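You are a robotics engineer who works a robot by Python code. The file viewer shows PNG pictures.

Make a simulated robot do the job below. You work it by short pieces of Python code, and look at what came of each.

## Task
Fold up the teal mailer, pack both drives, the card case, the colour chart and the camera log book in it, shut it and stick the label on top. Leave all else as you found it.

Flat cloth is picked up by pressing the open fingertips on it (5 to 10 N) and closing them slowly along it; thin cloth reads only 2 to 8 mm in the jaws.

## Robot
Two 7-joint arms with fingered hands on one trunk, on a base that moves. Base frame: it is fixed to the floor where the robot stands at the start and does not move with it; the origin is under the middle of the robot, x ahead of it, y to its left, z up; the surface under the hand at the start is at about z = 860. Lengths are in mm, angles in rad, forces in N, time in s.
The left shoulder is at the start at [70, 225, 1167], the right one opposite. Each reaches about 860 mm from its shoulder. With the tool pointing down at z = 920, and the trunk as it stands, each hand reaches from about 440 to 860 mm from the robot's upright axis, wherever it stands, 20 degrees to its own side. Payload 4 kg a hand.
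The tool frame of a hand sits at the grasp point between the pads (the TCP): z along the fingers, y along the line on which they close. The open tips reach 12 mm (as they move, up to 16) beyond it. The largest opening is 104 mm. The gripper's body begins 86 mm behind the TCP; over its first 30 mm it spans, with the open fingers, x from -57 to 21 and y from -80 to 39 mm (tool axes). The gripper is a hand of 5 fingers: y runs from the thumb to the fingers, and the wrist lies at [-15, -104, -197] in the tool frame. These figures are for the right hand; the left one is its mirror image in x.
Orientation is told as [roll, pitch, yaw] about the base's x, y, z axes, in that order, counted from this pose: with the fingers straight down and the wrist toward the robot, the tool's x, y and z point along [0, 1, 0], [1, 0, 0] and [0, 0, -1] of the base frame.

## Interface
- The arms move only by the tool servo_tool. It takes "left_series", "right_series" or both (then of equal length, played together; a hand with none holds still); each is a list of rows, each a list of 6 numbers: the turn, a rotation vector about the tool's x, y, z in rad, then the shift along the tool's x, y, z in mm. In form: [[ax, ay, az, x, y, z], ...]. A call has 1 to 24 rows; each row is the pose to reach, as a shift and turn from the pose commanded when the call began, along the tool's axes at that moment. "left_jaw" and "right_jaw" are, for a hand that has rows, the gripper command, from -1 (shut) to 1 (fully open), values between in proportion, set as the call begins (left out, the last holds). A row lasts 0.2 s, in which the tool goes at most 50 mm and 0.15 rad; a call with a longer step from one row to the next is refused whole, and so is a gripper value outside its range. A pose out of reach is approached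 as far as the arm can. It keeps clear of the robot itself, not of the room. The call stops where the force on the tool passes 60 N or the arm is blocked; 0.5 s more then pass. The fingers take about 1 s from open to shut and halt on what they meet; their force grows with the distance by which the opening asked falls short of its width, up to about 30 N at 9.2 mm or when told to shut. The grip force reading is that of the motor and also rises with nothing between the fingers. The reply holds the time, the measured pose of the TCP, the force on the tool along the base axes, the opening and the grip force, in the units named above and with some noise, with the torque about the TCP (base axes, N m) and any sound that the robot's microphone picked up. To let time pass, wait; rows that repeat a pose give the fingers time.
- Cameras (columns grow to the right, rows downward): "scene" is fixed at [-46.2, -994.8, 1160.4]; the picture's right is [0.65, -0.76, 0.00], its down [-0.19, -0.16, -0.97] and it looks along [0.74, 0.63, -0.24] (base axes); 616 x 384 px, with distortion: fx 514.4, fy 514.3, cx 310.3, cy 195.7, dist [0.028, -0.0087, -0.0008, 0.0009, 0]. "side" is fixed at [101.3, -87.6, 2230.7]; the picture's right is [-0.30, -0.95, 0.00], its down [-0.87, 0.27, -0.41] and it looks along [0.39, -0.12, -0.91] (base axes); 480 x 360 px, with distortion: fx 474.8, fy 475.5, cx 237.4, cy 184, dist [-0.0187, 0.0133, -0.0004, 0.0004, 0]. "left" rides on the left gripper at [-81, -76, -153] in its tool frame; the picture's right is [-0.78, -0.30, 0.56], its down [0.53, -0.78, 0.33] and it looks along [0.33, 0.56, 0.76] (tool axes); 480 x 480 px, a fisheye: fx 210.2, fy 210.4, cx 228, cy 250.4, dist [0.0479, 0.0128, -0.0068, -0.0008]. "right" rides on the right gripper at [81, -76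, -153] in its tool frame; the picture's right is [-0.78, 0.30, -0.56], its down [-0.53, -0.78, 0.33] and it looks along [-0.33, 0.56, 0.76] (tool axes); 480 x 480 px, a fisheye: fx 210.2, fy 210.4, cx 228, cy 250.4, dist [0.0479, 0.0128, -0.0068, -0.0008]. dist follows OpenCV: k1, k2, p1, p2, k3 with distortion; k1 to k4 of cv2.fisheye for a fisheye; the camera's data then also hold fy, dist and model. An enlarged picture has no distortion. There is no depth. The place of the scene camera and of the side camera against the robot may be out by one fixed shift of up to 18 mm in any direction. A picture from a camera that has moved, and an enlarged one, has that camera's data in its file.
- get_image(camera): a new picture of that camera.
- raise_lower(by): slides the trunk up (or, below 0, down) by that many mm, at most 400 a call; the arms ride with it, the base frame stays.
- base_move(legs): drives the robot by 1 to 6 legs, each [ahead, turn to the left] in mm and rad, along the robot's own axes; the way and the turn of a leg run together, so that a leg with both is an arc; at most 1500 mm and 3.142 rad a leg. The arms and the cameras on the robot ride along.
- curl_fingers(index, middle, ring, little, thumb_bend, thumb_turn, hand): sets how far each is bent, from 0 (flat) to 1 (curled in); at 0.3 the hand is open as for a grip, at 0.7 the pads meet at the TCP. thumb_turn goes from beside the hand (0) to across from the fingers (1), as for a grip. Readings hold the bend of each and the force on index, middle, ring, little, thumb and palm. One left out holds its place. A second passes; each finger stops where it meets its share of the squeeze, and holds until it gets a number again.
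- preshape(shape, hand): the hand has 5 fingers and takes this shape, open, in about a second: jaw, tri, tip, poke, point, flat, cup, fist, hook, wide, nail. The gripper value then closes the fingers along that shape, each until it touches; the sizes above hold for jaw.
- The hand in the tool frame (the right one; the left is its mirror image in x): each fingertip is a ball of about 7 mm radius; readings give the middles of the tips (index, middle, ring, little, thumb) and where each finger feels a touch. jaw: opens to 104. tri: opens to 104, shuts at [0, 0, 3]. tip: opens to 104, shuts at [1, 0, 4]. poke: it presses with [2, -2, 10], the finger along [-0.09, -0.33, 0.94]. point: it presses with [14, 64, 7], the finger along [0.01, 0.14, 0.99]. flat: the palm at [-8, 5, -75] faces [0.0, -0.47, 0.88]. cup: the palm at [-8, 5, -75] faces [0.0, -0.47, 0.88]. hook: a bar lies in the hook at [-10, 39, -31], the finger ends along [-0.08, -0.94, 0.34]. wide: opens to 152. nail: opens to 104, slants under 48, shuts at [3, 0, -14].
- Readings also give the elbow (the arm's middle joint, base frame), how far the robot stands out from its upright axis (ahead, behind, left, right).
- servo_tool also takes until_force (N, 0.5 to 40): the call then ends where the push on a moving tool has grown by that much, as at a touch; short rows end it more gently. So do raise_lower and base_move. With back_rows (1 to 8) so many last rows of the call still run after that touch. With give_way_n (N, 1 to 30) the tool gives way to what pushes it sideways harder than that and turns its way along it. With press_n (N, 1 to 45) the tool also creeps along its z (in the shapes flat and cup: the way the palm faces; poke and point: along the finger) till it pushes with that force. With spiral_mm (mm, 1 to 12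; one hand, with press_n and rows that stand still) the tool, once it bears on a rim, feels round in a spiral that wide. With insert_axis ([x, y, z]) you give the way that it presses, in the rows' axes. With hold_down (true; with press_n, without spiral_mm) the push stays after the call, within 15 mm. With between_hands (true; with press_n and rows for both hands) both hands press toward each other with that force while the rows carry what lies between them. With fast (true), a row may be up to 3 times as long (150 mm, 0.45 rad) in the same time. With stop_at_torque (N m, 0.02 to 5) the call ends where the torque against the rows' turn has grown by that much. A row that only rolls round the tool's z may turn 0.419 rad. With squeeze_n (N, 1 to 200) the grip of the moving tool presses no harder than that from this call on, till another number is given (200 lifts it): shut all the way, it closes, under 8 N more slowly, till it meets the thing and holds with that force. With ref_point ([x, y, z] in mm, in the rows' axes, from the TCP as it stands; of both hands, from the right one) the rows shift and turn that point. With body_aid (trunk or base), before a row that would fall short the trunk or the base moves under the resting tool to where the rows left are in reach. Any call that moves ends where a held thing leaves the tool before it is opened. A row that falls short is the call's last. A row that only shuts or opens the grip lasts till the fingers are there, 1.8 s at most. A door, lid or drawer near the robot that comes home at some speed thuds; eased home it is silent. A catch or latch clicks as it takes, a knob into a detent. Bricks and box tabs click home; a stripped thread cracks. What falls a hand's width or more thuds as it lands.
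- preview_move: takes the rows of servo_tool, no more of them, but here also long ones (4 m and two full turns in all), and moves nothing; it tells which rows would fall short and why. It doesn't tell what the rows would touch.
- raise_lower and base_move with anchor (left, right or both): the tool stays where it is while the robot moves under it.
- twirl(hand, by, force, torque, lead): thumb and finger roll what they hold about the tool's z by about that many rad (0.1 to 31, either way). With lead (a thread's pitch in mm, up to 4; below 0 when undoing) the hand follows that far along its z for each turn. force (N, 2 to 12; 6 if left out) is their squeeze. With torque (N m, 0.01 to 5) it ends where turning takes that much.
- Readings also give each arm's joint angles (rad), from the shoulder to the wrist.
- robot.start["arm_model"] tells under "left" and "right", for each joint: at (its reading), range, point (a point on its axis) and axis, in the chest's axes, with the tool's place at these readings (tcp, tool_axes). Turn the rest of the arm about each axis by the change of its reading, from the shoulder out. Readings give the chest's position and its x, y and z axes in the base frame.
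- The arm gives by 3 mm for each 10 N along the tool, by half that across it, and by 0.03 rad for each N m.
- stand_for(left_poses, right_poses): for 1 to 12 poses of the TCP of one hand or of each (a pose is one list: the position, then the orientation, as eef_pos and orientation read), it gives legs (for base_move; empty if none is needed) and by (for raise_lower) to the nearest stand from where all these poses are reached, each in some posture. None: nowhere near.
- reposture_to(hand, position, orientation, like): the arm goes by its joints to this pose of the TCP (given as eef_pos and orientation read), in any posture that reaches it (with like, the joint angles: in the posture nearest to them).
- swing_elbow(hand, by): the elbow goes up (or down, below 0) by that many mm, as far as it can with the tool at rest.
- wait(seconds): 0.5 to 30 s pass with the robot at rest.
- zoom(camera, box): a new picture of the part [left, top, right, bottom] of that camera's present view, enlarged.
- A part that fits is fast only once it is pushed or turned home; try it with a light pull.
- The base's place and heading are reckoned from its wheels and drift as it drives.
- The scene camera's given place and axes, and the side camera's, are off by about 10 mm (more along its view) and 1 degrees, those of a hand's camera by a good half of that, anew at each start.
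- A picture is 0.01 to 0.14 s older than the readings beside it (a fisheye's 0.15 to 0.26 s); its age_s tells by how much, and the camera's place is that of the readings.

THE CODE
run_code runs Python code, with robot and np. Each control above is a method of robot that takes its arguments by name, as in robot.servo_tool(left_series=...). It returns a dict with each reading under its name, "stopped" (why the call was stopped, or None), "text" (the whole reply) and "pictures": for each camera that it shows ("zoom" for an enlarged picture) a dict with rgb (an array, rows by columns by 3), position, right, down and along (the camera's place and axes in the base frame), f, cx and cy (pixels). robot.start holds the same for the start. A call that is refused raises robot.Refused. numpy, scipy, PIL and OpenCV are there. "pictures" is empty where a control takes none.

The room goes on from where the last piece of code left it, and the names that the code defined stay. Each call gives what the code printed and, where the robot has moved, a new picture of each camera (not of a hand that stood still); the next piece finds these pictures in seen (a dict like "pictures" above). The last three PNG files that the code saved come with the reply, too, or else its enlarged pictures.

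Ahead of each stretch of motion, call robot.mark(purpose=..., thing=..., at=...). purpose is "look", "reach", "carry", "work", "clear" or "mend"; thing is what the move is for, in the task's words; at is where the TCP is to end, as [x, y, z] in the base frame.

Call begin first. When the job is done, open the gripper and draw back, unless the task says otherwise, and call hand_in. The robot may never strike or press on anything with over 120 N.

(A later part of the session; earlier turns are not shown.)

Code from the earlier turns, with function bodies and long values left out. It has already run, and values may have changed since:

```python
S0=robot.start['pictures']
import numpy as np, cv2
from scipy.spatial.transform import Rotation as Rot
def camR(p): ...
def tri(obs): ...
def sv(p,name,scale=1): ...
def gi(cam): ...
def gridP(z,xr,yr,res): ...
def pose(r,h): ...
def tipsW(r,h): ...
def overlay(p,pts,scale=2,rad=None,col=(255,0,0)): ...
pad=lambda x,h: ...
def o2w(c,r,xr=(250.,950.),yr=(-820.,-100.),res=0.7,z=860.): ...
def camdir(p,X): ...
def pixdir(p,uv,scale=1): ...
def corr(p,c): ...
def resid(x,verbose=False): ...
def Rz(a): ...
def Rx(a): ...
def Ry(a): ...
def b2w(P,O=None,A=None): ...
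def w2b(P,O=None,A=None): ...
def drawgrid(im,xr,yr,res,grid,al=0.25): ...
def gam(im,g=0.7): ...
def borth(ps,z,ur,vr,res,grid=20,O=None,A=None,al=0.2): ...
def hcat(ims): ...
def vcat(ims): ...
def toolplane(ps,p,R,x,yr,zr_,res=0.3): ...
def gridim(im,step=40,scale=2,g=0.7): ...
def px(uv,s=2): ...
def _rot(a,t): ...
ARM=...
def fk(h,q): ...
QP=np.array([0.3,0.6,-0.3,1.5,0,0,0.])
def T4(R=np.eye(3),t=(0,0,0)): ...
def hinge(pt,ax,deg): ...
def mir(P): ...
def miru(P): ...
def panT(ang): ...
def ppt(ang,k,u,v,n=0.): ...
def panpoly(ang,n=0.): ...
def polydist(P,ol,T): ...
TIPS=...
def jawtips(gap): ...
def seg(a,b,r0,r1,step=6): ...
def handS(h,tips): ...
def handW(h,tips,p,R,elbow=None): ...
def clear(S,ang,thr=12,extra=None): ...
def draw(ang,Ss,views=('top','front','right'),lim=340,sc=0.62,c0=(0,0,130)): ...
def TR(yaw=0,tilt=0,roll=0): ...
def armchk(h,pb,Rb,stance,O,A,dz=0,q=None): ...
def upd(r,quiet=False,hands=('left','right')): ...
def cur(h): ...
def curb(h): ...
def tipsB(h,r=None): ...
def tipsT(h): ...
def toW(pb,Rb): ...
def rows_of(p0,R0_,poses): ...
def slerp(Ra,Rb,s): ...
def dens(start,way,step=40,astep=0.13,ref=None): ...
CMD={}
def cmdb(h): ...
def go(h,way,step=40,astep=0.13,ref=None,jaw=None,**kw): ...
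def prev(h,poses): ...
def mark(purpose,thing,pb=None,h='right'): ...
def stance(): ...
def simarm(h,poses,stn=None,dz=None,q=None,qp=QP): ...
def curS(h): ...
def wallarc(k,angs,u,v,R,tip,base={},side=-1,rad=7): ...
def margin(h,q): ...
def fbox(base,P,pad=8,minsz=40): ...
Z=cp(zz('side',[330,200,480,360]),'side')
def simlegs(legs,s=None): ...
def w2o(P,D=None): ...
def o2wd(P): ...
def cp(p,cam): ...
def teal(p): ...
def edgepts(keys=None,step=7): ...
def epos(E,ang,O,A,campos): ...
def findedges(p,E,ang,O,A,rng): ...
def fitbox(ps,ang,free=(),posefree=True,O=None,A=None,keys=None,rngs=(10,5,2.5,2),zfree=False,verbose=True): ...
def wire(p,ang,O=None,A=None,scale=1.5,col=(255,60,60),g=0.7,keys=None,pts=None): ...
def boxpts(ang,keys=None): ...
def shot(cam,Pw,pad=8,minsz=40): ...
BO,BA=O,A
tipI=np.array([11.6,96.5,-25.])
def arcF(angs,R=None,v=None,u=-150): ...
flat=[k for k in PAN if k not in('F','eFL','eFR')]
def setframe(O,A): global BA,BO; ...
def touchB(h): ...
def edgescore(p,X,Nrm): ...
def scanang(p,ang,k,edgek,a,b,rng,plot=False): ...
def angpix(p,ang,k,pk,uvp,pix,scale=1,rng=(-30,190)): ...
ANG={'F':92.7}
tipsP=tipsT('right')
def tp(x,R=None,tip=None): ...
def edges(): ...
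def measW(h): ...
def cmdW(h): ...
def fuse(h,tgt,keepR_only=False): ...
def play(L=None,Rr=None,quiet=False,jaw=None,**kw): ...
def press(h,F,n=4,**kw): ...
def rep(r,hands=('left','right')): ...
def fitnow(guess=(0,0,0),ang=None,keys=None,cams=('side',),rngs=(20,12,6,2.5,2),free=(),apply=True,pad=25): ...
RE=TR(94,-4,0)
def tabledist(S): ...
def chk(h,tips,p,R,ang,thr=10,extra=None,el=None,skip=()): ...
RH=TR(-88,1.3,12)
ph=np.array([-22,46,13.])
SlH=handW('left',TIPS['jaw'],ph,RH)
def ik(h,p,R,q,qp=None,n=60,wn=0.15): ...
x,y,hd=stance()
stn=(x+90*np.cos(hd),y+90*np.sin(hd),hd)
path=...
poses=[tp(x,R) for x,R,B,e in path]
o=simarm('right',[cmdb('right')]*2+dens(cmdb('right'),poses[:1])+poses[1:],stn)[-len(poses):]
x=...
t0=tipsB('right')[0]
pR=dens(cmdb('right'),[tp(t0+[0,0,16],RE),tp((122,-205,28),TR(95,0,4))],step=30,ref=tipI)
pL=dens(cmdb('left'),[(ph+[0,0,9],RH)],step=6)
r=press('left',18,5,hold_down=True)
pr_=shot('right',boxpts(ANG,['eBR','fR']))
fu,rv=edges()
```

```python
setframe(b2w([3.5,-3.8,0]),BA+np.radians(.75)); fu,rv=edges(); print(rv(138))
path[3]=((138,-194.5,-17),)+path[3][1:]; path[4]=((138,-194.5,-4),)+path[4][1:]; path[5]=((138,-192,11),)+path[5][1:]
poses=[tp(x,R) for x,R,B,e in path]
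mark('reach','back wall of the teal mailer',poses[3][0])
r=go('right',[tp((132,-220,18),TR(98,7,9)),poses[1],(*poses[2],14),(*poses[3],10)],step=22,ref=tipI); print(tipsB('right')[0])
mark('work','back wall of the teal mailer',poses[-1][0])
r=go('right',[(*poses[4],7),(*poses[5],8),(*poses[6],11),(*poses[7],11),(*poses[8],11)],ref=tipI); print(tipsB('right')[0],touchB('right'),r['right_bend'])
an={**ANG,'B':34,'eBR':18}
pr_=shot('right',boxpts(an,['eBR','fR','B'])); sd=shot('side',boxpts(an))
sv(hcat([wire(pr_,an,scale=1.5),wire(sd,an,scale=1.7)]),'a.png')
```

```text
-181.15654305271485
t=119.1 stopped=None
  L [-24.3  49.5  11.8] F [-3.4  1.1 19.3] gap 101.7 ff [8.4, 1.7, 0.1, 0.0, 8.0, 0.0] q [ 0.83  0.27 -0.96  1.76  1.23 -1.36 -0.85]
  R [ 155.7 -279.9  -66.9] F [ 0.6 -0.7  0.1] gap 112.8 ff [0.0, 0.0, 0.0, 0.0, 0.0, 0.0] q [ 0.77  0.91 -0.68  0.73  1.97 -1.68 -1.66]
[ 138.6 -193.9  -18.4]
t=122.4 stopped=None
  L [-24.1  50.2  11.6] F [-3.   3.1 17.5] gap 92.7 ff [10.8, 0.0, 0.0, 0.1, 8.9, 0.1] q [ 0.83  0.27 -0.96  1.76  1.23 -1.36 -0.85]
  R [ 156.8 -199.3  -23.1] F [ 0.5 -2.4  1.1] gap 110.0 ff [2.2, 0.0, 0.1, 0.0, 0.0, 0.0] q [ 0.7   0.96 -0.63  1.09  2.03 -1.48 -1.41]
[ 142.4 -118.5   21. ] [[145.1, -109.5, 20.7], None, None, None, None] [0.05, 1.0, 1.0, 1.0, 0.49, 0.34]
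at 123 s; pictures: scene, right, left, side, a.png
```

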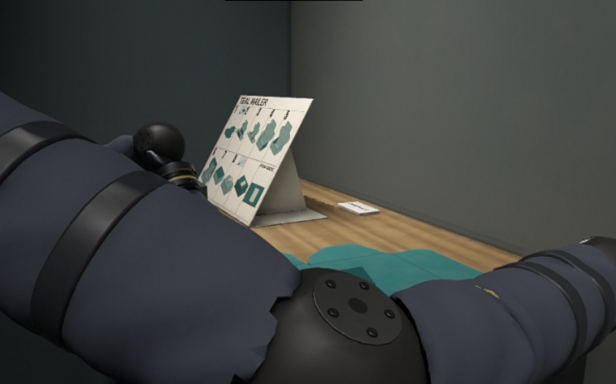

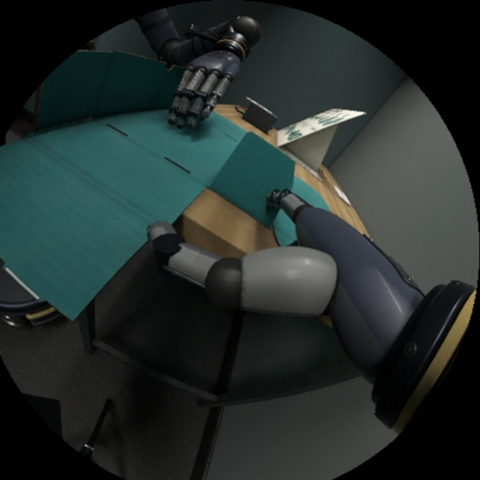

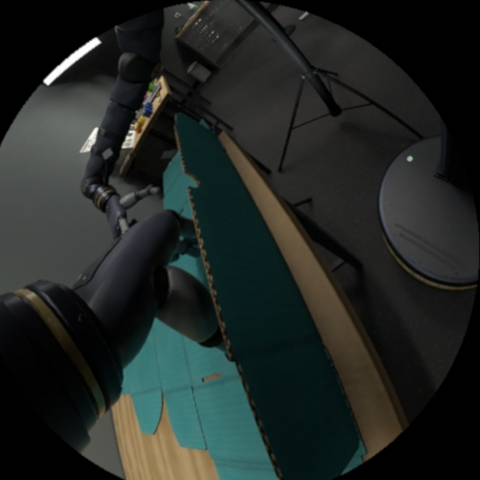

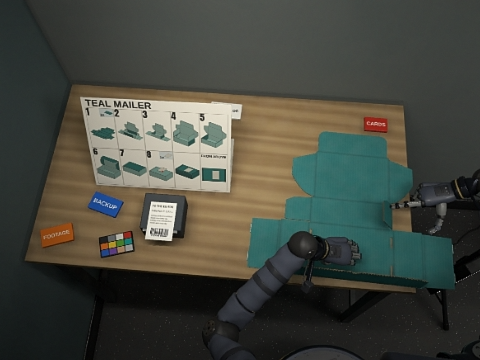

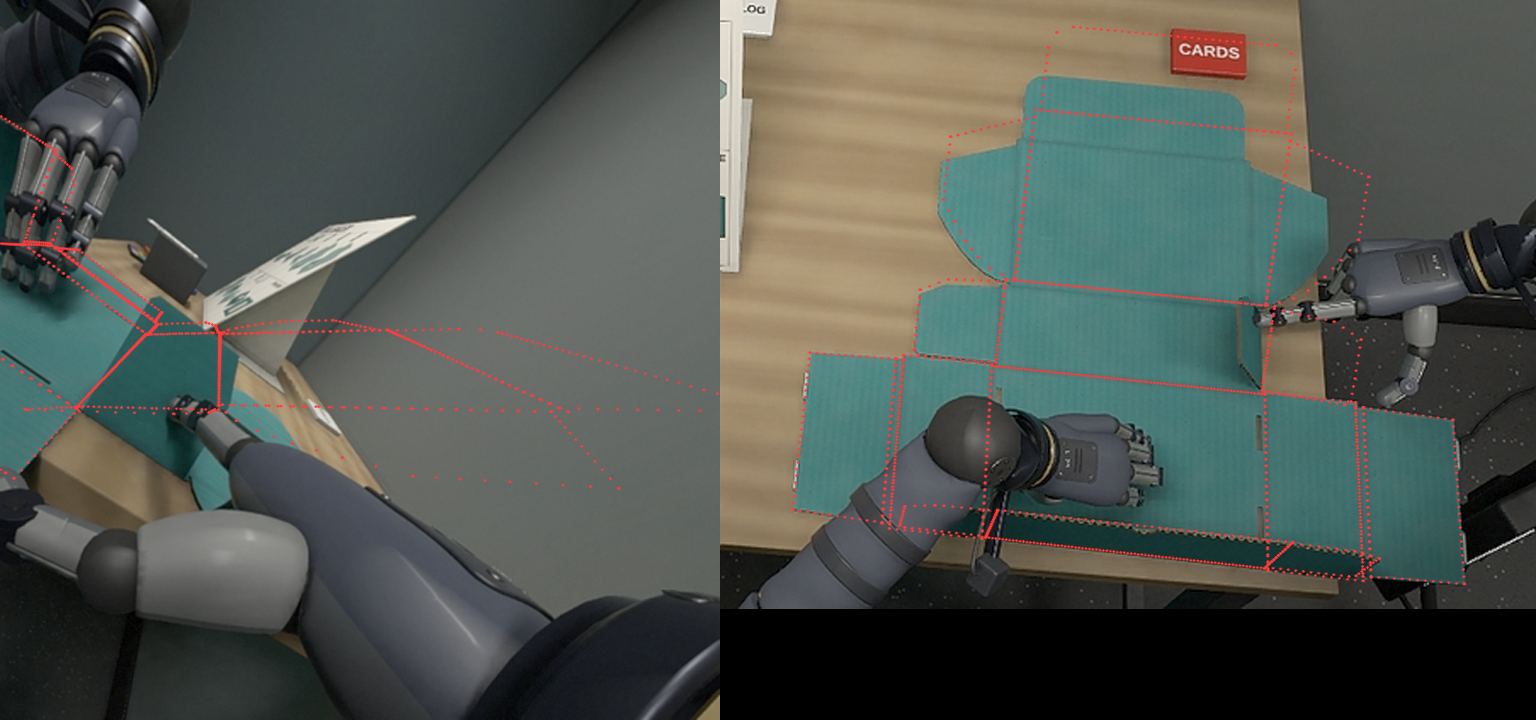

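```python
ANG['eBR']=89
RS=TR(92,-42,0)
way=[(*tp((138,-140,32),TR(96,12,7)),14),tp((130,-152,62),TR(95,-2,5)),tp((122,-146,98),TR(94,-18,2)),tp((116,-116,106),TR(92,-34,0)),tp((114,-102,85),RS),(*tp((114,-101,46),RS),20)]
pR=dens(cmdb('right'),way,step=35,astep=0.14,ref=tipI); print(len(pR),prev('right',pR))
Sl=curS('left')
for (p,R),(q,e,el) in zip(pR,simarm('right',pR)): print((p+R@tipI).round(),np.array2string(q,precision=1),round(e),chk('right',tipsP,p,R,ANG,12,Sl,el)[:3])
# later poses, with the blank 72 mm further right
d=np.array([0,-72,0.])
for x,R in (((140,-215,-20),TR(96,4,8)),((140,-118,-18),TR(98,8,10)),((130,-113,42),TR(98,16,8))):
    p,R=tp(np.array(x)+d,R); print(x,simarm('right',[(p,R)]*3)[-1])
```

```text
14 every row is in reach
right fingertips at the last pose, as now bent (base frame): [[448.0, -624.0, 908.0], [446.0, -695.0, 999.0], [459.0, -699.0, 1005.0], [471.0, -701.0, 1008.0], [356.0, -682.0, 984.0]]
[ 140. -124.   30.] [ 0.7  1.  -0.6  1.1  2.1 -1.4 -1.4] 0 [(-8.4, 'index_tip', 'eBR'), (1.3, 'index', 'eBR'), (11.4, 'thumb_tip', 'iR')]
[ 139. -132.   31.] [ 0.7  1.  -0.7  1.2  2.1 -1.4 -1.4] 0 [(-0.3, 'index_tip', 'eBR'), (9.2, 'index', 'eBR')]
[ 138. -140.   32.] [ 0.7  1.1 -0.7  1.2  2.1 -1.4 -1.4] 0 [(7.8, 'index_tip', 'eBR')]
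[ 134. -146.   47.] [ 0.8  1.1 -0.7  1.3  2.  -1.4 -1.3] 0 []
[ 130. -152.   62.] [ 0.8  1.2 -0.8  1.4  1.9 -1.5 -1.2] 0 []
[ 127. -150.   74.] [ 0.9  1.2 -0.8  1.5  1.8 -1.5 -1.1] 0 []
[ 125. -148.   86.] [ 1.   1.2 -0.8  1.5  1.7 -1.6 -1. ] 0 []
[ 122. -146.   98.] [ 1.1  1.2 -0.8  1.6  1.7 -1.7 -0.9] 0 []
[ 120. -136.  101.] [ 1.1  1.1 -0.9  1.6  1.6 -1.7 -0.8] 0 []
[ 118. -126.  103.] [ 1.2  1.1 -0.9  1.6  1.5 -1.8 -0.7] 0 []
[ 116. -116.  106.] [ 1.3  1.  -1.   1.7  1.5 -1.9 -0.6] 0 []
[ 114. -102.   85.] [ 1.4  0.9 -1.2  1.6  1.4 -1.9 -0.6] 0 []
[ 114. -102.   66.] [ 1.4  0.9 -1.2  1.7  1.4 -1.9 -0.6] 0 []
[ 114. -101.   46.] [ 1.3  0.9 -1.2  1.7  1.4 -1.8 -0.6] 0 [(9.8, 'index', 'eBR')]
(140, -215, -20) (array([ 0.8,  1.1, -0.8,  0.8,  2. , -1.6, -1.7]), np.float64(0.0023087761766937796), array([ -90.6, -452.1,  198.4]))
(140, -118, -18) (array([ 0.8,  1. , -0.8,  0.9,  2. , -1.6, -1.6]), np.float64(0.001693533655589183), array([ -81.7, -432.4,  179.2]))
(130, -113, 42) (array([ 0.7,  1.1, -0.7,  1.1,  2.2, -1.5, -1.5]), np.float64(0.001961201957074904), array([-100.3, -457.5,  190.4]))
at 126 s; pictures: scene, right, side
```

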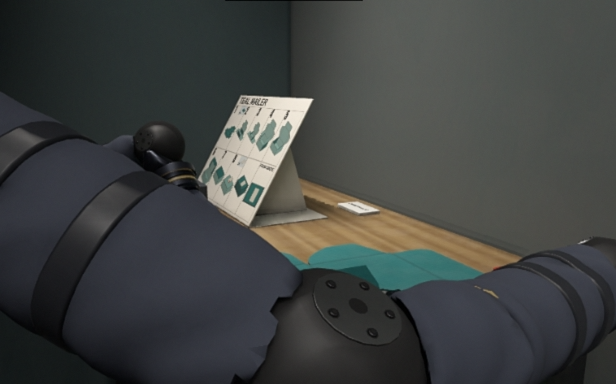

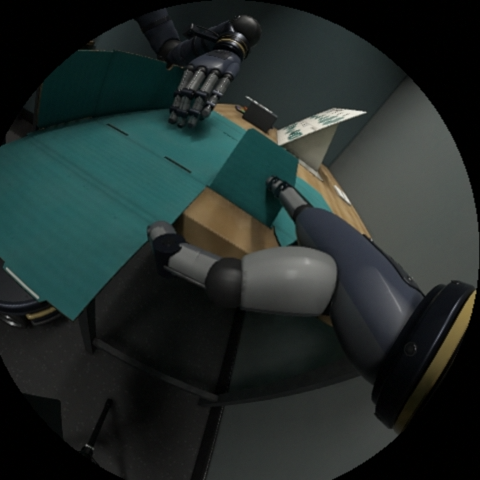

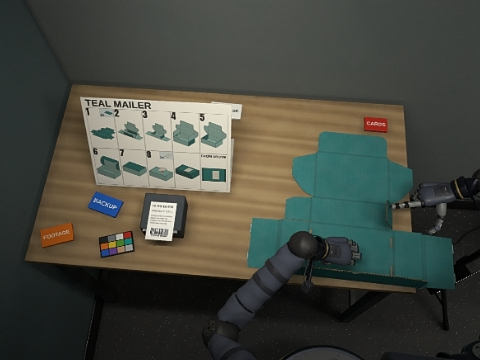

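```python
sd=shot('side',boxpts({**ANG,'eBR':120},['eBR']),12)
print('held',scanang(sd,ANG,'eBR','eBR',(92,-200.8),(145,-200.8),(90,150)))
mark('mend','back ear of the teal mailer',way[-1][0])
r=go('right',way[:3],step=35,astep=0.14,ref=tipI); print(tipsB('right')[0],r['right_bend'])
sd2=shot('side',boxpts(ANG,['eBR']),12)
print('free',scanang(sd2,ANG,'eBR','eBR',(92,-200.8),(145,-200.8),(60,130)))
sv(hcat([wire(sd,{**ANG,'eBR':120},scale=1.5),wire(sd2,ANG,scale=1.5)]),'a.png')
```

```text
held line 117.8 (0.266)  step 117.6 (0.278)
t=129.9 stopped=None
  L [-24.8  50.8  11.6] F [-3.1  2.5 17.3] gap 94.5 ff [9.8, 0.0, 0.0, 0.0, 10.8, 0.0] q [ 0.83  0.27 -0.96  1.76  1.23 -1.36 -0.85]
  R [ 141.1 -244.5  103.5] F [-0.1  0.2  0. ] gap 112.5 ff [0.0, 0.1, 0.0, 0.0, 0.0, 0.0] q [ 1.02  1.14 -0.75  1.56  1.63 -1.7  -0.9 ]
[ 122.  -146.8   96.7] [0.0, 1.0, 1.0, 1.0, 0.49, 0.34]
free line 106.8 (0.016)  step 91.6 (0.285)
at 130 s; pictures: scene, right, side, a.png
```

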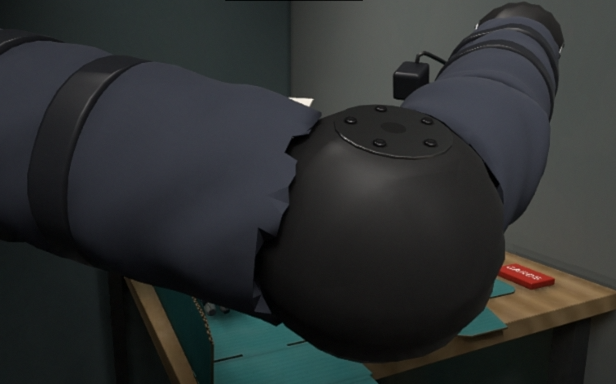

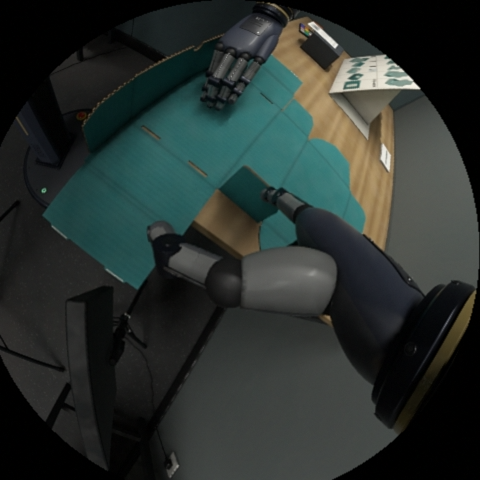

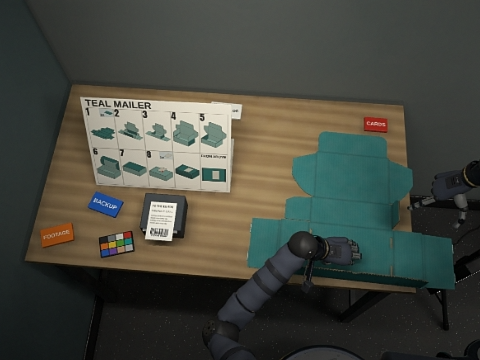

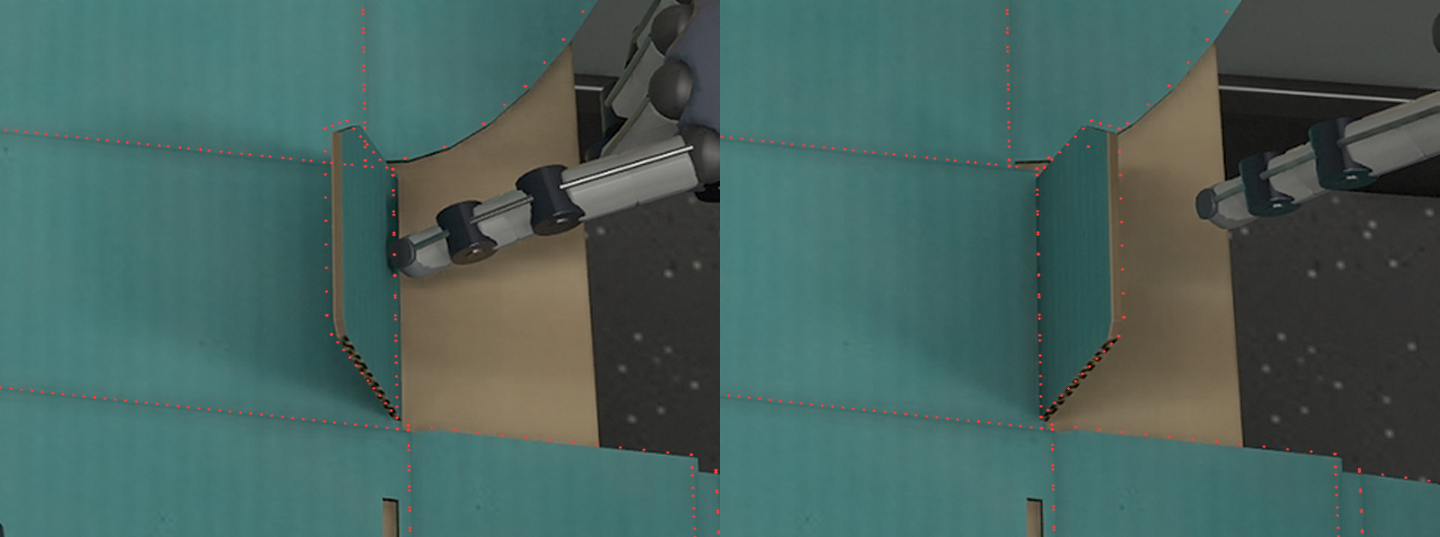

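```python
ANG['eBR']=91
pR=dens(cmdb('right'),way[3:],step=35,astep=0.14,ref=tipI)
pl,Rl=curb('left'); CMD.pop('left',None)
pL=dens(cmdb('left'),[(pl+[0,0,14],RH)],step=8)
play(pL,pR,quiet=True); print(tipsB('right')[0])
mark('mend','teal mailer',tp((116,-186,46),RS)[0])
pR=dens(cmdb('right'),[tp((114,-113,46),RS),(*tp((117,-188,46),RS),10)],step=7,ref=tipI)
pl,Rl=cmdb('left'); n=len(pR); pL=[(pl+[0,-72*max(0,i-1)/(n-2),0],Rl) for i in range(n)]
play(pL,pR); print(tipsB('right')[0],touchB('right'))
fl2=[k for k in flat if k!='eBR']
a,ps=fitnow((0,-60,0),keys=fl2,rngs=(30,20,12,6,2.5,2)); fu,rv=edges(); print(rv(140),rv(0),fu(0),fu(-120))
print(scanang(ps[0],ANG,'eBR','eBR',(92,-200.8),(145,-200.8),(40,110)))
sv(wire(ps[0],ANG,scale=2),'a.png')
```

```text
[ 114.4 -102.4   47.1]
t=137.3 stopped=None
  L [-23.6 -19.7  22.3] F [-0.  -0.2  0.5] gap 99.6 ff [0.1, 0.0, 0.0, 0.1, 0.0, 0.1] q [ 0.87  0.1  -1.04  1.72  1.12 -1.36 -0.69]
  R [ 131.3 -275.8   91.2] F [0.7 0.4 0.1] gap 112.0 ff [0.5, 0.1, 0.0, 0.0, 0.0, 0.1] q [ 1.27  1.14 -1.16  1.68  1.4  -1.78 -0.73]
[ 114.7 -187.2   46.9] [[115.0, -192.2, 43.0], None, None, None, None]
fit: shift(box) [ 5.4 11.2  0. ] turn -0.73 {} n 221 med 0.46
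   moved [  5.4 -48.8] -0.73 deg
-130.36997657008726 -136.57914699128415 -107.75604140620318 -102.55902473526338
line 89.8 (0.006)  step 64.4 (0.104)
at 138 s; pictures: scene, right, left, side, a.png
```

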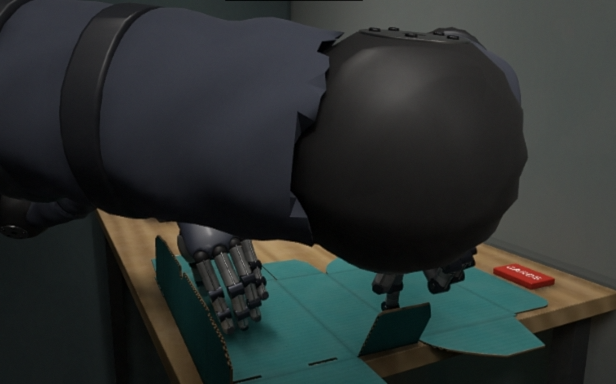

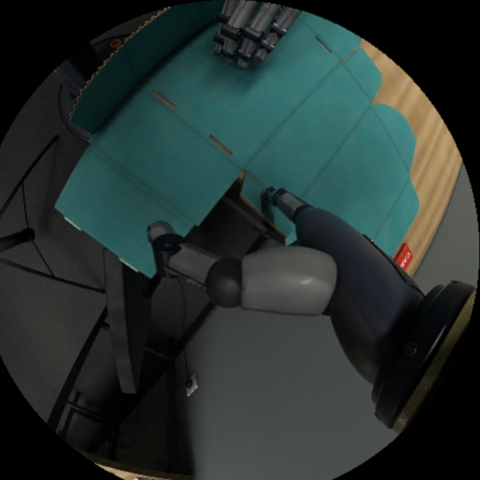

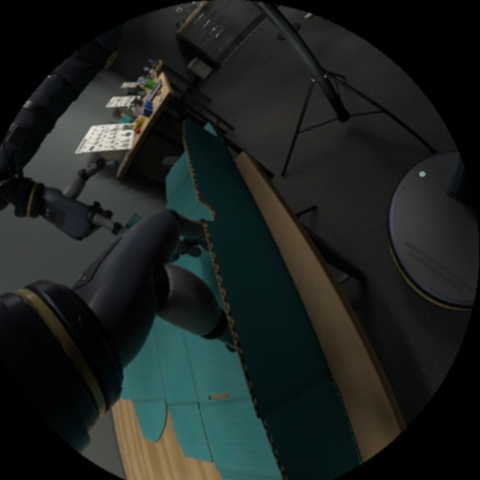

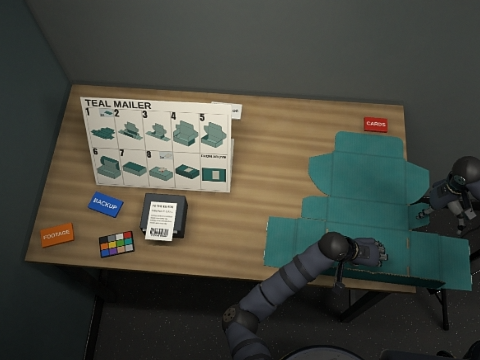

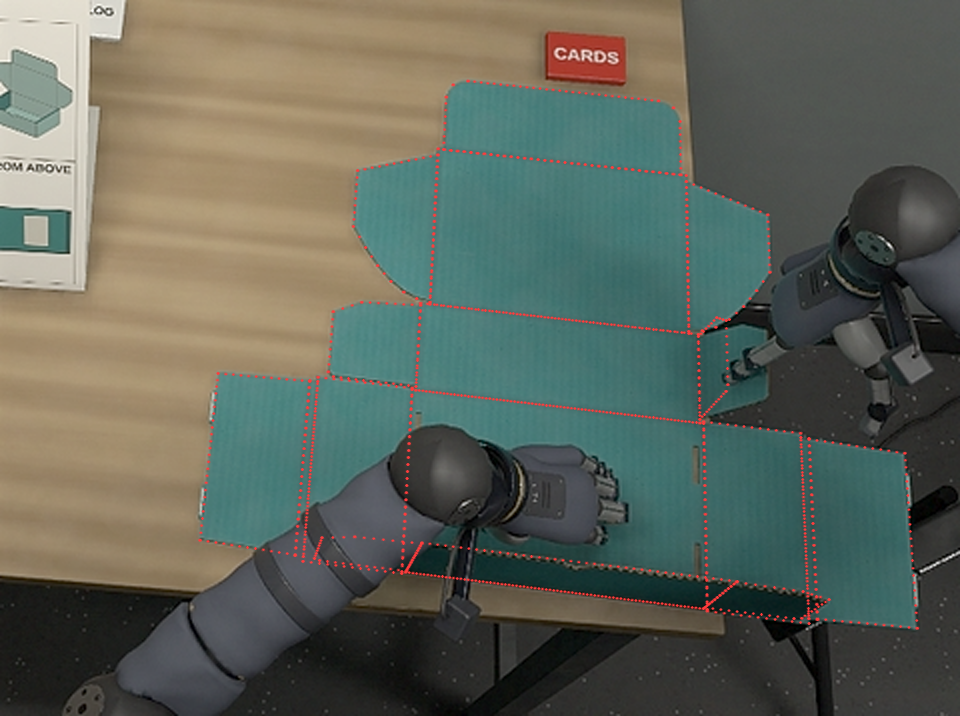

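```python
p,R=cmdb('right')
r=go('right',[(p+[1,-23,-1],R)],step=8,quiet=True)
mark('work','base of the teal mailer',np.array([-22,28,13.]),'left')
a,ps=fitnow((0,-20,0),keys=fl2,rngs=(12,6,2.5,2)); fu,rv=edges(); print(rv(140),rv(0),fu(0),fu(-120))
print(curb('left')[0],tipsB('right')[0])
RH=TR(-88,1.3,12); ph=np.array([-21,47,13.])
go('left',[(ph+[0,0,5],RH),(ph+[0,0,0.5],RH)],step=6,quiet=True)
r=press('left',18,5,hold_down=True); print(touchB('left'),r['left_bend'])
a,ps=fitnow(keys=fl2,rngs=(6,2.5,2)); fu,rv=edges(); print(rv(140),rv(0),fu(0),fu(-120))
```

```text
fit: shift(box) [ 2.2 -0.5  0. ] turn -0.47 {} n 221 med 0.51
   moved [  2.2 -20.5] -0.47 deg
-108.627955949926 -115.9811495751686 -109.14966227331067 -102.97215207955114
[-31.7  48.7  22.1] [ 111.5 -139.2   46.9]
t=143.3 stopped=None
  L [-19.5  45.3  11. ] F [-2.4  1.4 14. ] gap 97.3 ff [1.5, 10.3, 0.0, 0.1, 5.6, 0.0] q [ 0.86  0.09 -1.05  1.65  1.14 -1.32 -0.77]
  R [ 127.4 -225.6   92.5] F [ 0.1  0.2 -0.1] gap 113.0 ff [0.0, 0.0, 0.0, 0.1, 0.1, 0.0] q [ 1.25  1.19 -1.15  1.68  1.41 -1.77 -0.78]
[[-23.3, -12.8, 3.5], [-8.6, -14.7, 3.7], None, None, [-21.1, 105.8, 3.1]] [0.3, 0.31, 0.3, 0.3, 0.01, 0.98]
fit: shift(box) [ 0.2 -1.1  0. ] turn -0.09 {} n 219 med 0.59
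   moved [ 0.2 -1.1] -0.09 deg
-107.29023215466043 -114.87296406271898 -109.30682833501761 -102.9325926720575
at 144 s; pictures: scene, right, left, side, 310_zoom.png, 313_zoom.png
```

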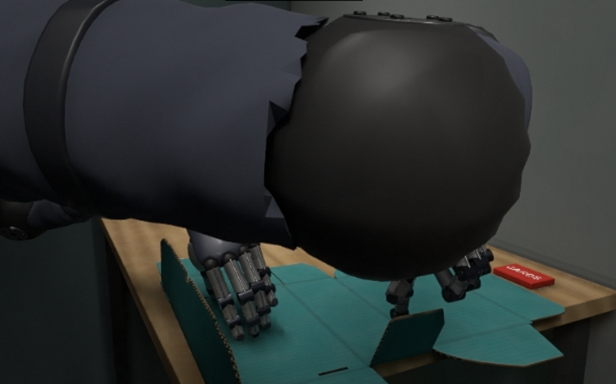

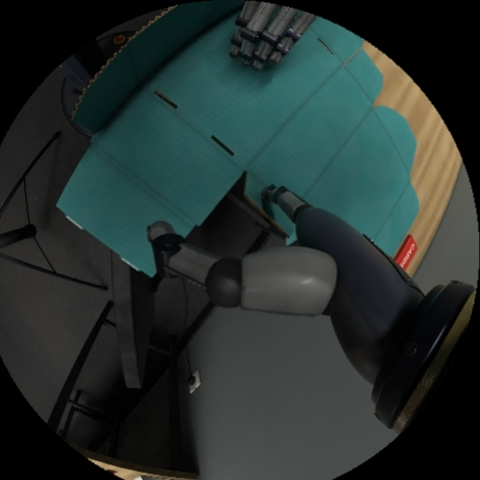

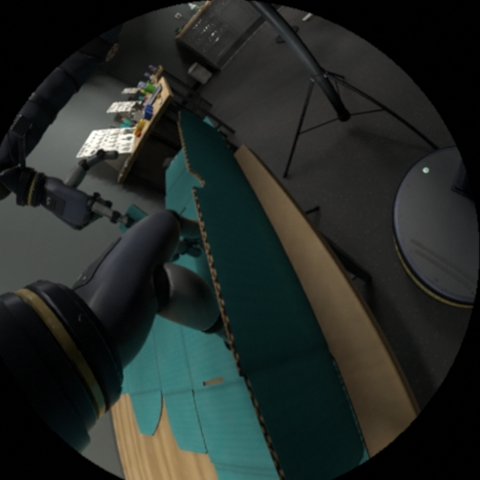

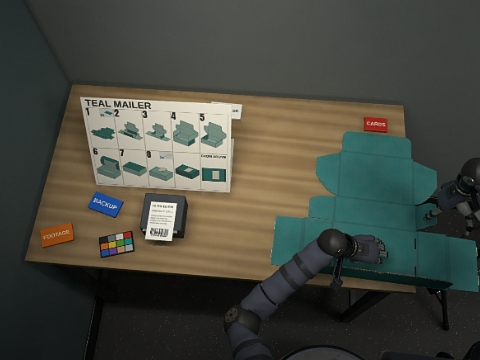

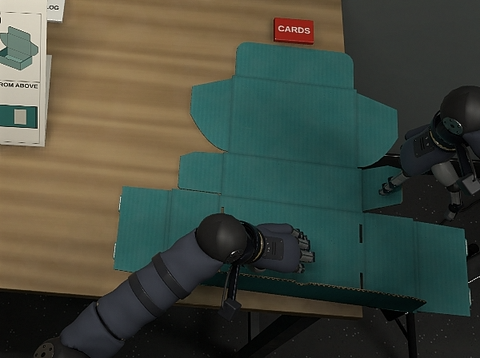

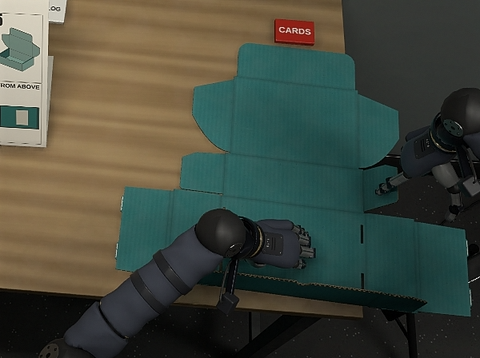

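```python
angs=np.arange(55,-38,-11.5); pR=[]
for i,a in enumerate(angs):
    s=i/(len(angs)-1); R=slerp(cmdb('right')[1],TR(96,-20,12),s)
    pR.append(tp(ppt({'eBR':a},'eBR',114+8*s,-123.3-52-4*s,8.4),R))
pR=dens(cmdb('right'),pR+[pR[-1]],step=40)
for (p,R) in pR[::2]: print((p+R@tipI).round(),chk('right',tipsP,p,R,{'F':92.7},10,skip=[(a,'eBR') for a in('index','index_tip')])[:3])
print(prev('right',pR))
mark('mend','back ear of the teal mailer',pR[-1][0])
r=play(Rr=pR); print(tipsB('right')[0],touchB('right'))
ANG['eBR']=-36
pr_=shot('right',boxpts(ANG,['eBR']),15); a,_,_=fitbox([pr_],ANG,free=('eBR',),posefree=False,keys=['eBR'],rngs=(10,5,3))
i0=wire(pr_,a,scale=1.5)
R=TR(97,-8,12)
r=go('right',[tp((124,-186,-10),TR(96,-17,12)),tp((130,-203,8),TR(97,-10,12)),tp((136,-219,10),TR(97,0,12))],step=16,ref=tipI)
ANG['eBR']=0
pr_=shot('right',boxpts(ANG,['eBR']),15); a,_,_=fitbox([pr_],ANG,free=('eBR',),posefree=False,keys=['eBR'],rngs=(15,10,5,3))
sv(hcat([i0,wire(pr_,ANG,scale=1.5)]),'a.png')
```

```text
[ 114. -146.   49.] []
[ 116. -164.   37.] []
[ 118. -175.   18.] []
[ 120. -179.   -4.] []
[ 122. -173.  -26.] []
every row is in reach
right fingertips at the last pose, as now bent (base frame): [[397.0, -777.0, 833.0], [403.0, -867.0, 894.0], [417.0, -873.0, 897.0], [430.0, -875.0, 898.0], [313.0, -850.0, 891.0]]
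t=147.5 stopped=None
  L [-19.1  44.3  11.1] F [-0.4 -2.  16.2] gap 97.3 ff [14.0, 0.0, 0.0, 0.0, 2.9, 0.1] q [ 0.86  0.09 -1.04  1.64  1.15 -1.31 -0.78]
  R [ 146.9 -269.8  -16. ] F [-0.6  0.6  0.6] gap 106.3 ff [0.5, 0.1, 0.1, 0.0, 0.0, 0.0] q [ 1.03  1.17 -1.11  1.19  1.74 -1.57 -1.28]
[ 115.6 -174.2  -21.9] [[116.7, -167.8, -25.7], None, None, None, None]
fit: shift(box) [0. 0. 0.] turn 0.00 {'eBR': (-30.5, 25)} n 25 med 1.02
t=149.7 stopped=None
  L [-18.9  44.2  11.2] F [-0.3 -1.6 17.3] gap 98.6 ff [13.7, 0.0, 0.0, 0.0, 3.1, 0.0] q [ 0.86  0.09 -1.04  1.64  1.15 -1.31 -0.78]
  R [ 154.7 -313.7  -19.6] F [-0.4 -0.1 -0.6] gap 113.1 ff [0.0, 0.1, 0.1, 0.0, 0.0, 0.0] q [ 0.95  1.14 -1.    0.78  2.02 -1.68 -1.66]
fit: shift(box) [0. 0. 0.] turn 0.00 {'eBR': (-6.8, 25)} n 25 med 1.60
at 150 s; pictures: scene, right, side, a.png
```

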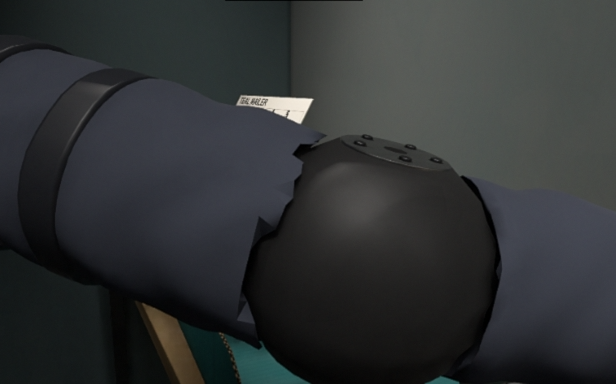

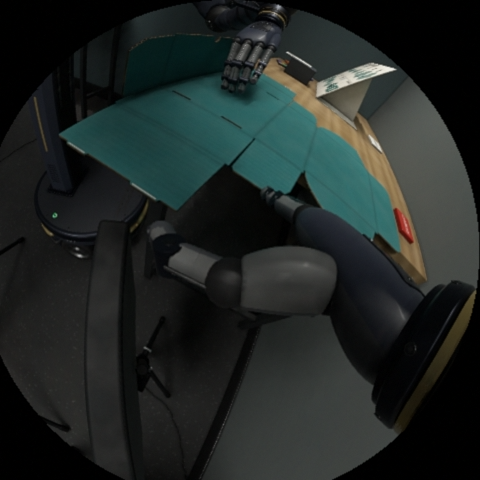

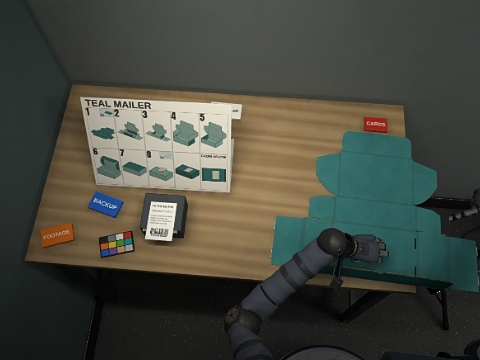

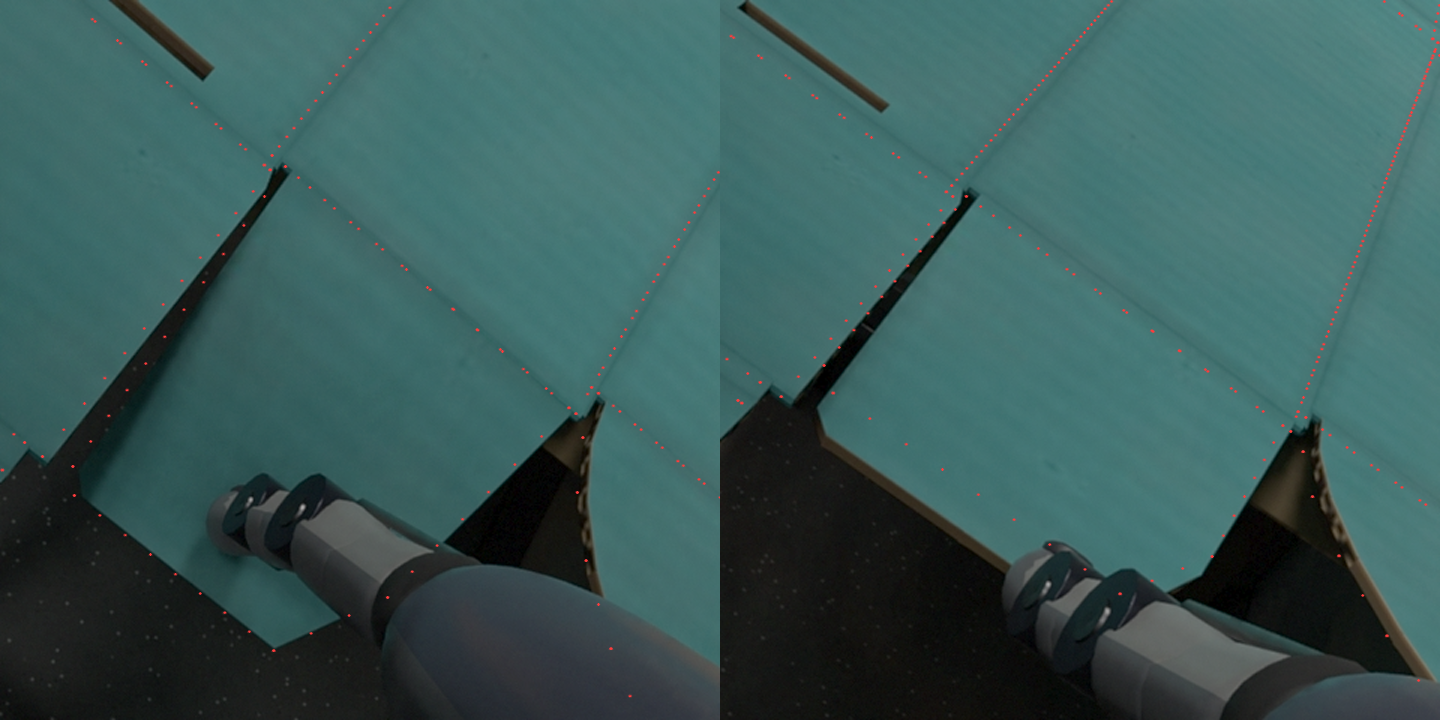

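```python
ANG['eBR']=-7
path=[((144,-220,-12),TR(100,6,12),0,-7),((147,-205,-28),TR(102,10,12),0,-7),((147,-160,-24),TR(103,12,12),0,5),((147,-119,-17),TR(103,13,12),0,20),((147,-117.5,-3),TR(103,13,12),8,20),((147,-117,10),TR(102,13,12),20,20),((144,-110,22),TR(101,14,11),30,20)]
for B,R in ((40,TR(100,16,10)),(50,TR(100,19,8)),(60,TR(100,20,6)),(72,TR(101,19,4)),(85,TR(102,16,2)),(100,TR(102,10,0)),(114,TR(102,6,0)),(126,TR(102,4,0))):
    path.append((tuple(ppt({'B':B},'B',146,-109,-8.6)),R,B,0))
poses=[tp(x,R) for x,R,B,e in path]; Sl=curS('left')
o=simarm('right',poses)
for (x,R,B,e),(p,_),(q,er,el) in zip(path,poses,o):
    print(B,np.round(x),np.array2string(q,precision=1),round(er),chk('right',tipsP,p,R,{**ANG,'B':B,'eBR':e,'lid':-4 if 0<B<80 else 0},10,Sl,el,skip=[(a,b) for a in('index','index_tip') for b in('B','eBR')])[:5])
print(prev('right',poses))
for B,lid in((100,0),(110,0),(118,-8),(126,-18)): print(B,lid,[c for c in clear(Sl,{**ANG,'B':B,'lid':lid},10) if c[2]!='base'][:5])
```

```text
0 [ 144 -220  -12] [ 1.   1.  -1.   0.4  2.  -1.8 -1.9] 0 []
0 [ 147 -205  -28] [ 1.   0.9 -0.9  0.3  1.9 -1.8 -1.9] 12 []
0 [ 147 -160  -24] [ 1.   0.8 -0.9  0.3  1.9 -1.8 -1.9] 0 []
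0 [ 147 -119  -17] [ 0.9  0.9 -0.8  0.6  2.  -1.7 -1.7] 0 [(-7.8, 'little', 'fR'), (0.2, 'palm', 'fR'), (0.6, 'ring', 'fR'), (5.1, 'index_tip', 'table'), (9.2, 'index', 'fR')]
8 [ 147. -118.   -3.] [ 0.9  0.9 -0.8  0.6  2.  -1.7 -1.7] 0 [(-8.3, 'little', 'fR'), (-2.8, 'palm', 'fR'), (-1.4, 'ring', 'fR'), (3.6, 'index_tip', 'table'), (7.6, 'index', 'fR')]
20 [ 147 -117   10] [ 0.9  0.9 -0.8  0.7  2.  -1.7 -1.6] 0 [(-3.0, 'ring', 'fR'), (0.2, 'palm', 'fR'), (3.2, 'little', 'fR'), (5.1, 'index', 'fR'), (5.9, 'middle', 'fR')]
30 [ 144 -110   22] [ 0.8  1.  -0.8  0.8  2.1 -1.6 -1.6] 0 [(-0.2, 'middle', 'fR'), (1.2, 'index', 'fR'), (2.8, 'palm', 'fR'), (4.4, 'ring', 'fR'), (7.8, 'index', 'lid')]
40 [ 136. -109.   36.] [ 0.8  1.1 -0.8  0.9  2.2 -1.6 -1.5] 0 [(1.0, 'index', 'fR'), (3.3, 'middle', 'fR'), (6.0, 'index', 'lid'), (7.1, 'palm', 'fR'), (9.2, 'index_tip', 'lid')]
50 [ 130. -109.   45.] [ 0.7  1.1 -0.7  1.   2.2 -1.6 -1.6] 0 [(3.0, 'index', 'fR'), (7.1, 'index', 'lid'), (9.6, 'index_tip', 'lid')]
60 [ 121. -109.   53.] [ 0.7  1.1 -0.7  1.1  2.3 -1.5 -1.6] 0 [(4.8, 'index', 'fR'), (7.7, 'index', 'lid'), (9.8, 'index_tip', 'lid')]
72 [ 110. -109.   60.] [ 0.6  1.2 -0.7  1.2  2.3 -1.5 -1.6] 0 [(6.1, 'index', 'fR'), (8.1, 'index', 'lid')]
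85 [  96. -109.   65.] [ 0.6  1.3 -0.7  1.3  2.3 -1.4 -1.6] 0 [(7.9, 'index', 'fR'), (8.4, 'index', 'lid')]
100 [  79. -109.   66.] [ 0.6  1.4 -0.7  1.5  2.2 -1.3 -1.5] 0 [(8.7, 'index', 'lid'), (9.0, 'index', 'fR')]
114 [  63. -109.   64.] [ 0.6  1.4 -0.7  1.6  2.2 -1.3 -1.5] 0 [(9.9, 'index', 'lid')]
126 [  51. -109.   59.] [ 0.6  1.5 -0.8  1.6  2.2 -1.2 -1.4] 0 []
right hand would fall short: row 2 (row 2: joint 4 at its end (1 is at the shoulder); short by 18.0 mm and 0.052 rad; another posture of the arm reaches the last pose; with body_aid the robot looks for a place from which the rows are in reach)
right fingertips at the last pose, as now bent (base frame): [[358.0, -686.0, 918.0], [356.0, -794.0, 944.0], [369.0, -800.0, 949.0], [380.0, -803.0, 953.0], [269.0, -778.0, 919.0]]
100 0 []
110 0 []
118 -8 [(4.6, 'fore', 'fL'), (4.6, 'wrist', 'fL'), (9.7, 'wrist', 'lid')]
126 -18 [(-1.6, 'wrist', 'fL'), (-0.9, 'fore', 'fL'), (0.2, 'little', 'lid'), (1.0, 'palm', 'lid'), (2.5, 'wrist', 'lid')]
at 150 s; pictures: scene, side
```

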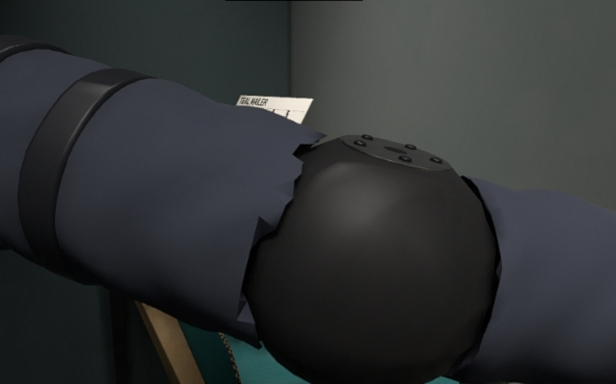

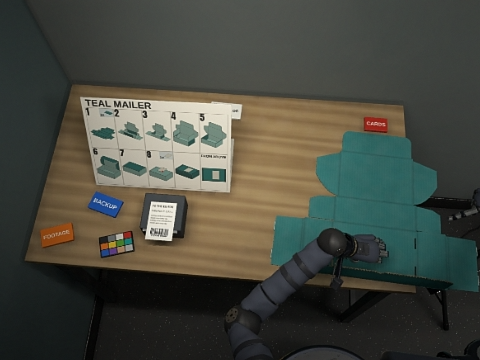

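```python
sk=[(a,b) for a in('index','index_tip') for b in('B','eBR','table','lid')]
def minclr(h,tips,p,R,ang,skip,thr=15):
    c=chk(h,tips,p,R,ang,thr,skip=skip); return c[0][0] if c else thr
res=[]
for u in (128,136,144):
  for yaw in (88,94,100):
    for tilt in (4,12,20):
      for roll in (10,20,30):
        R=TR(yaw,tilt,roll); m=[]
        for x,B in (((u,-119,-17),0),((u,-118,-3),8),((u,-117,10),21),((u-3,-112,21),32)):
            m.append(minclr('right',tipsP,*tp(x,R),{**ANG,'B':B,'eBR':20,'lid':-4 if B else 0},sk))
        res.append((min(m),u,yaw,tilt,roll,m))
res.sort(reverse=True)
for x in res[:14]: print(x)
```

```text
(4.8, 144, 100, 20, 30, [7.0, 4.8, 9.5, 8.6])
(4.4, 144, 100, 20, 20, [7.0, 5.9, 4.4, 8.8])
(3.3, 136, 100, 12, 30, [4.1, 3.3, 7.4, 6.3])
(2.6, 136, 88, 4, 30, [2.6, 7.1, 11.8, 7.5])
(1.8, 144, 100, 20, 10, [2.6, 1.8, 7.1, 2.5])
(1.7, 144, 88, 4, 30, [8.1, 7.3, 6.2, 1.7])
(1.6, 136, 100, 12, 10, [2.6, 2.0, 1.6, 4.5])
(1.6, 128, 94, 4, 30, [1.6, 4.7, 7.2, 4.1])
(0.9, 136, 94, 4, 30, [1.6, 1.0, 4.6, 0.9])
(0.4, 144, 94, 12, 30, [0.4, 8.3, 7.6, 4.8])
(-0.5, 144, 94, 12, 10, [2.9, -0.5, -0.3, 7.8])
(-0.6, 144, 100, 12, 30, [0.2, -0.6, 3.8, 2.7])
(-0.6, 144, 94, 12, 20, [1.5, -0.6, 9.3, 5.7])
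(-1.4, 136, 100, 12, 20, [-0.5, -1.4, 5.1, 5.1])
at 150 s; pictures: none, as the robot has not moved
```

```python
tipsQ=tipsP.copy(); tipsQ[4]=[0,-60,2]
path=[((136,-220,-10),TR(94,4,9),0,-7),((136,-204,-28),TR(92,9,8),0,-7),((136,-160,-24),TR(91,12,7),0,5),((136,-120,-17),TR(90,13,6),0,20),((137,-118.5,-3),TR(90,13,6),8,20),((138,-118,10),TR(90,13,6),22,20),((138,-110,22),TR(91,14,6),33,20)]
for B,R in ((42,TR(93,15,6)),(52,TR(96,16,6)),(62,TR(98,15,5)),(73,TR(100,12,4)),(85,TR(102,8,2)),(100,TR(102,4,0)),(114,TR(102,0,0)),(126,TR(102,-3,0))):
    path.append((tuple(ppt({'B':B},'B',144,-109,-8.6)),R,B,0))
poses=[tp(x,R) for x,R,B,e in path]; Sl=curS('left')
o=simarm('right',poses)
for (x,R,B,e),(p,_),(q,er,el) in zip(path,poses,o):
    print(B,np.round(x),np.array2string(q,precision=1),round(er),chk('right',tipsQ,p,R,{**ANG,'B':B,'eBR':e,'lid':-4 if 0<B<80 else 0},12,Sl,el,skip=[(a,b) for a in('index','index_tip') for b in('B','eBR','lid')])[:5])
print(prev('right',poses))
print(chk('right',tipsQ,*curb('right'),ANG,25))
```

```text
0 [ 136 -220  -10] [ 0.8  1.2 -0.9  0.8  2.1 -1.6 -1.7] 0 []
0 [ 136 -204  -28] [ 0.7  1.2 -0.9  0.8  2.2 -1.5 -1.7] 0 []
0 [ 136 -160  -24] [ 0.6  1.2 -0.8  1.   2.3 -1.4 -1.7] 0 []
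0 [ 136 -120  -17] [ 0.6  1.2 -0.8  1.1  2.3 -1.3 -1.6] 0 [(-0.8, 'palm', 'eBR'), (1.1, 'middle', 'eBR'), (5.5, 'index_tip', 'table')]
8 [ 137. -118.   -3.] [ 0.6  1.2 -0.8  1.2  2.2 -1.3 -1.5] 0 [(-2.9, 'palm', 'eBR'), (3.9, 'middle', 'eBR'), (4.0, 'index_tip', 'table')]
22 [ 138 -118   10] [ 0.6  1.2 -0.7  1.2  2.2 -1.3 -1.5] 0 [(2.6, 'palm', 'eBR'), (7.6, 'index_tip', 'table')]
33 [ 138 -110   22] [ 0.6  1.2 -0.7  1.2  2.2 -1.3 -1.5] 0 [(8.4, 'palm', 'eBR'), (11.3, 'ring', 'fR')]
42 [ 134. -109.   37.] [ 0.6  1.2 -0.7  1.2  2.2 -1.4 -1.5] 0 [(6.2, 'index', 'fR'), (10.0, 'middle', 'fR'), (10.3, 'middle', 'eBR'), (10.7, 'ring', 'fR')]
52 [ 127. -109.   45.] [ 0.6  1.2 -0.7  1.2  2.2 -1.4 -1.5] 0 [(3.9, 'index', 'fR'), (10.5, 'middle', 'fR')]
62 [ 118. -109.   53.] [ 0.6  1.2 -0.7  1.2  2.2 -1.4 -1.5] 0 [(2.9, 'index', 'fR')]
73 [ 108. -109.   59.] [ 0.7  1.2 -0.7  1.3  2.2 -1.4 -1.5] 0 [(2.9, 'index', 'fR')]
85 [  96. -109.   63.] [ 0.7  1.3 -0.7  1.4  2.1 -1.4 -1.5] 0 [(5.8, 'index', 'fR')]
100 [  79. -109.   64.] [ 0.7  1.4 -0.7  1.5  2.1 -1.3 -1.4] 0 [(8.8, 'index', 'fR')]
114 [  64. -109.   62.] [ 0.7  1.4 -0.8  1.6  2.1 -1.3 -1.3] 0 [(11.8, 'index', 'fR')]
126 [  52. -109.   57.] [ 0.7  1.5 -0.8  1.7  2.  -1.3 -1.3] 0 []
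every row is in reach
right fingertips at the last pose, as now bent (base frame): [[359.0, -686.0, 917.0], [358.0, -790.0, 955.0], [371.0, -796.0, 960.0], [383.0, -799.0, 964.0], [270.0, -777.0, 931.0]]
[(15.8, 'index_tip', 'eBR')]
at 150 s; pictures: scene, side
```

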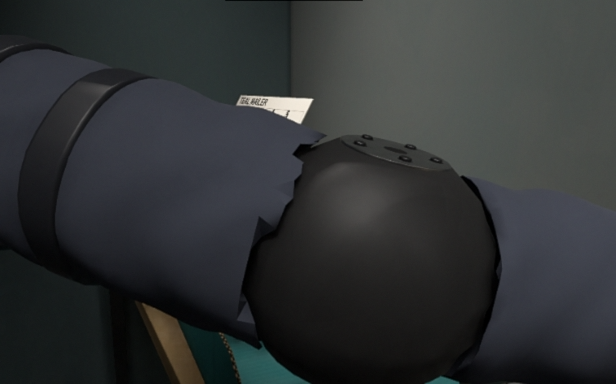

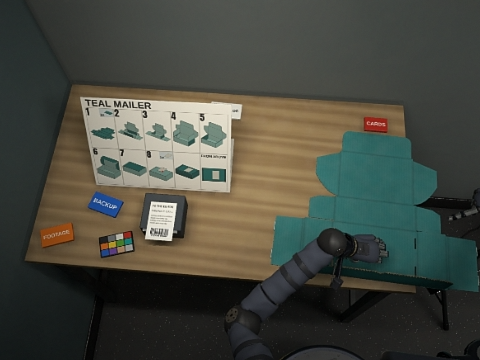

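```python
rr=cp(gi('right'),'right')
for a,b in (((875,290),(128,222)),((903,335),(102,222))):
    X,e=tri([(Z,px(a)),(rr,np.array(b,float))]); print(w2b(X),e)
```

```text
[  20.2 -293.5  -72.3] [3.4, 3.4]
[  -6.7 -311.   -77.1] [5.0, 5.0]
at 150 s; pictures: none, as the robot has not moved
```

```python
im=borth([rr],-74.,(-250,350),(-750,-100),0.8,50); im2=borth([Z],-74.,(-250,350),(-750,-100),0.8,50); im3=borth([cp(S0['right'],'right')],-74.,(-250,350),(-750,-100),0.8,50)
sv(gam(hcat([im,im2]),0.75),'a.png'); sv(gam(im3,.7),'b.png')
```

```text
at 150 s; pictures: a.png, b.png
```

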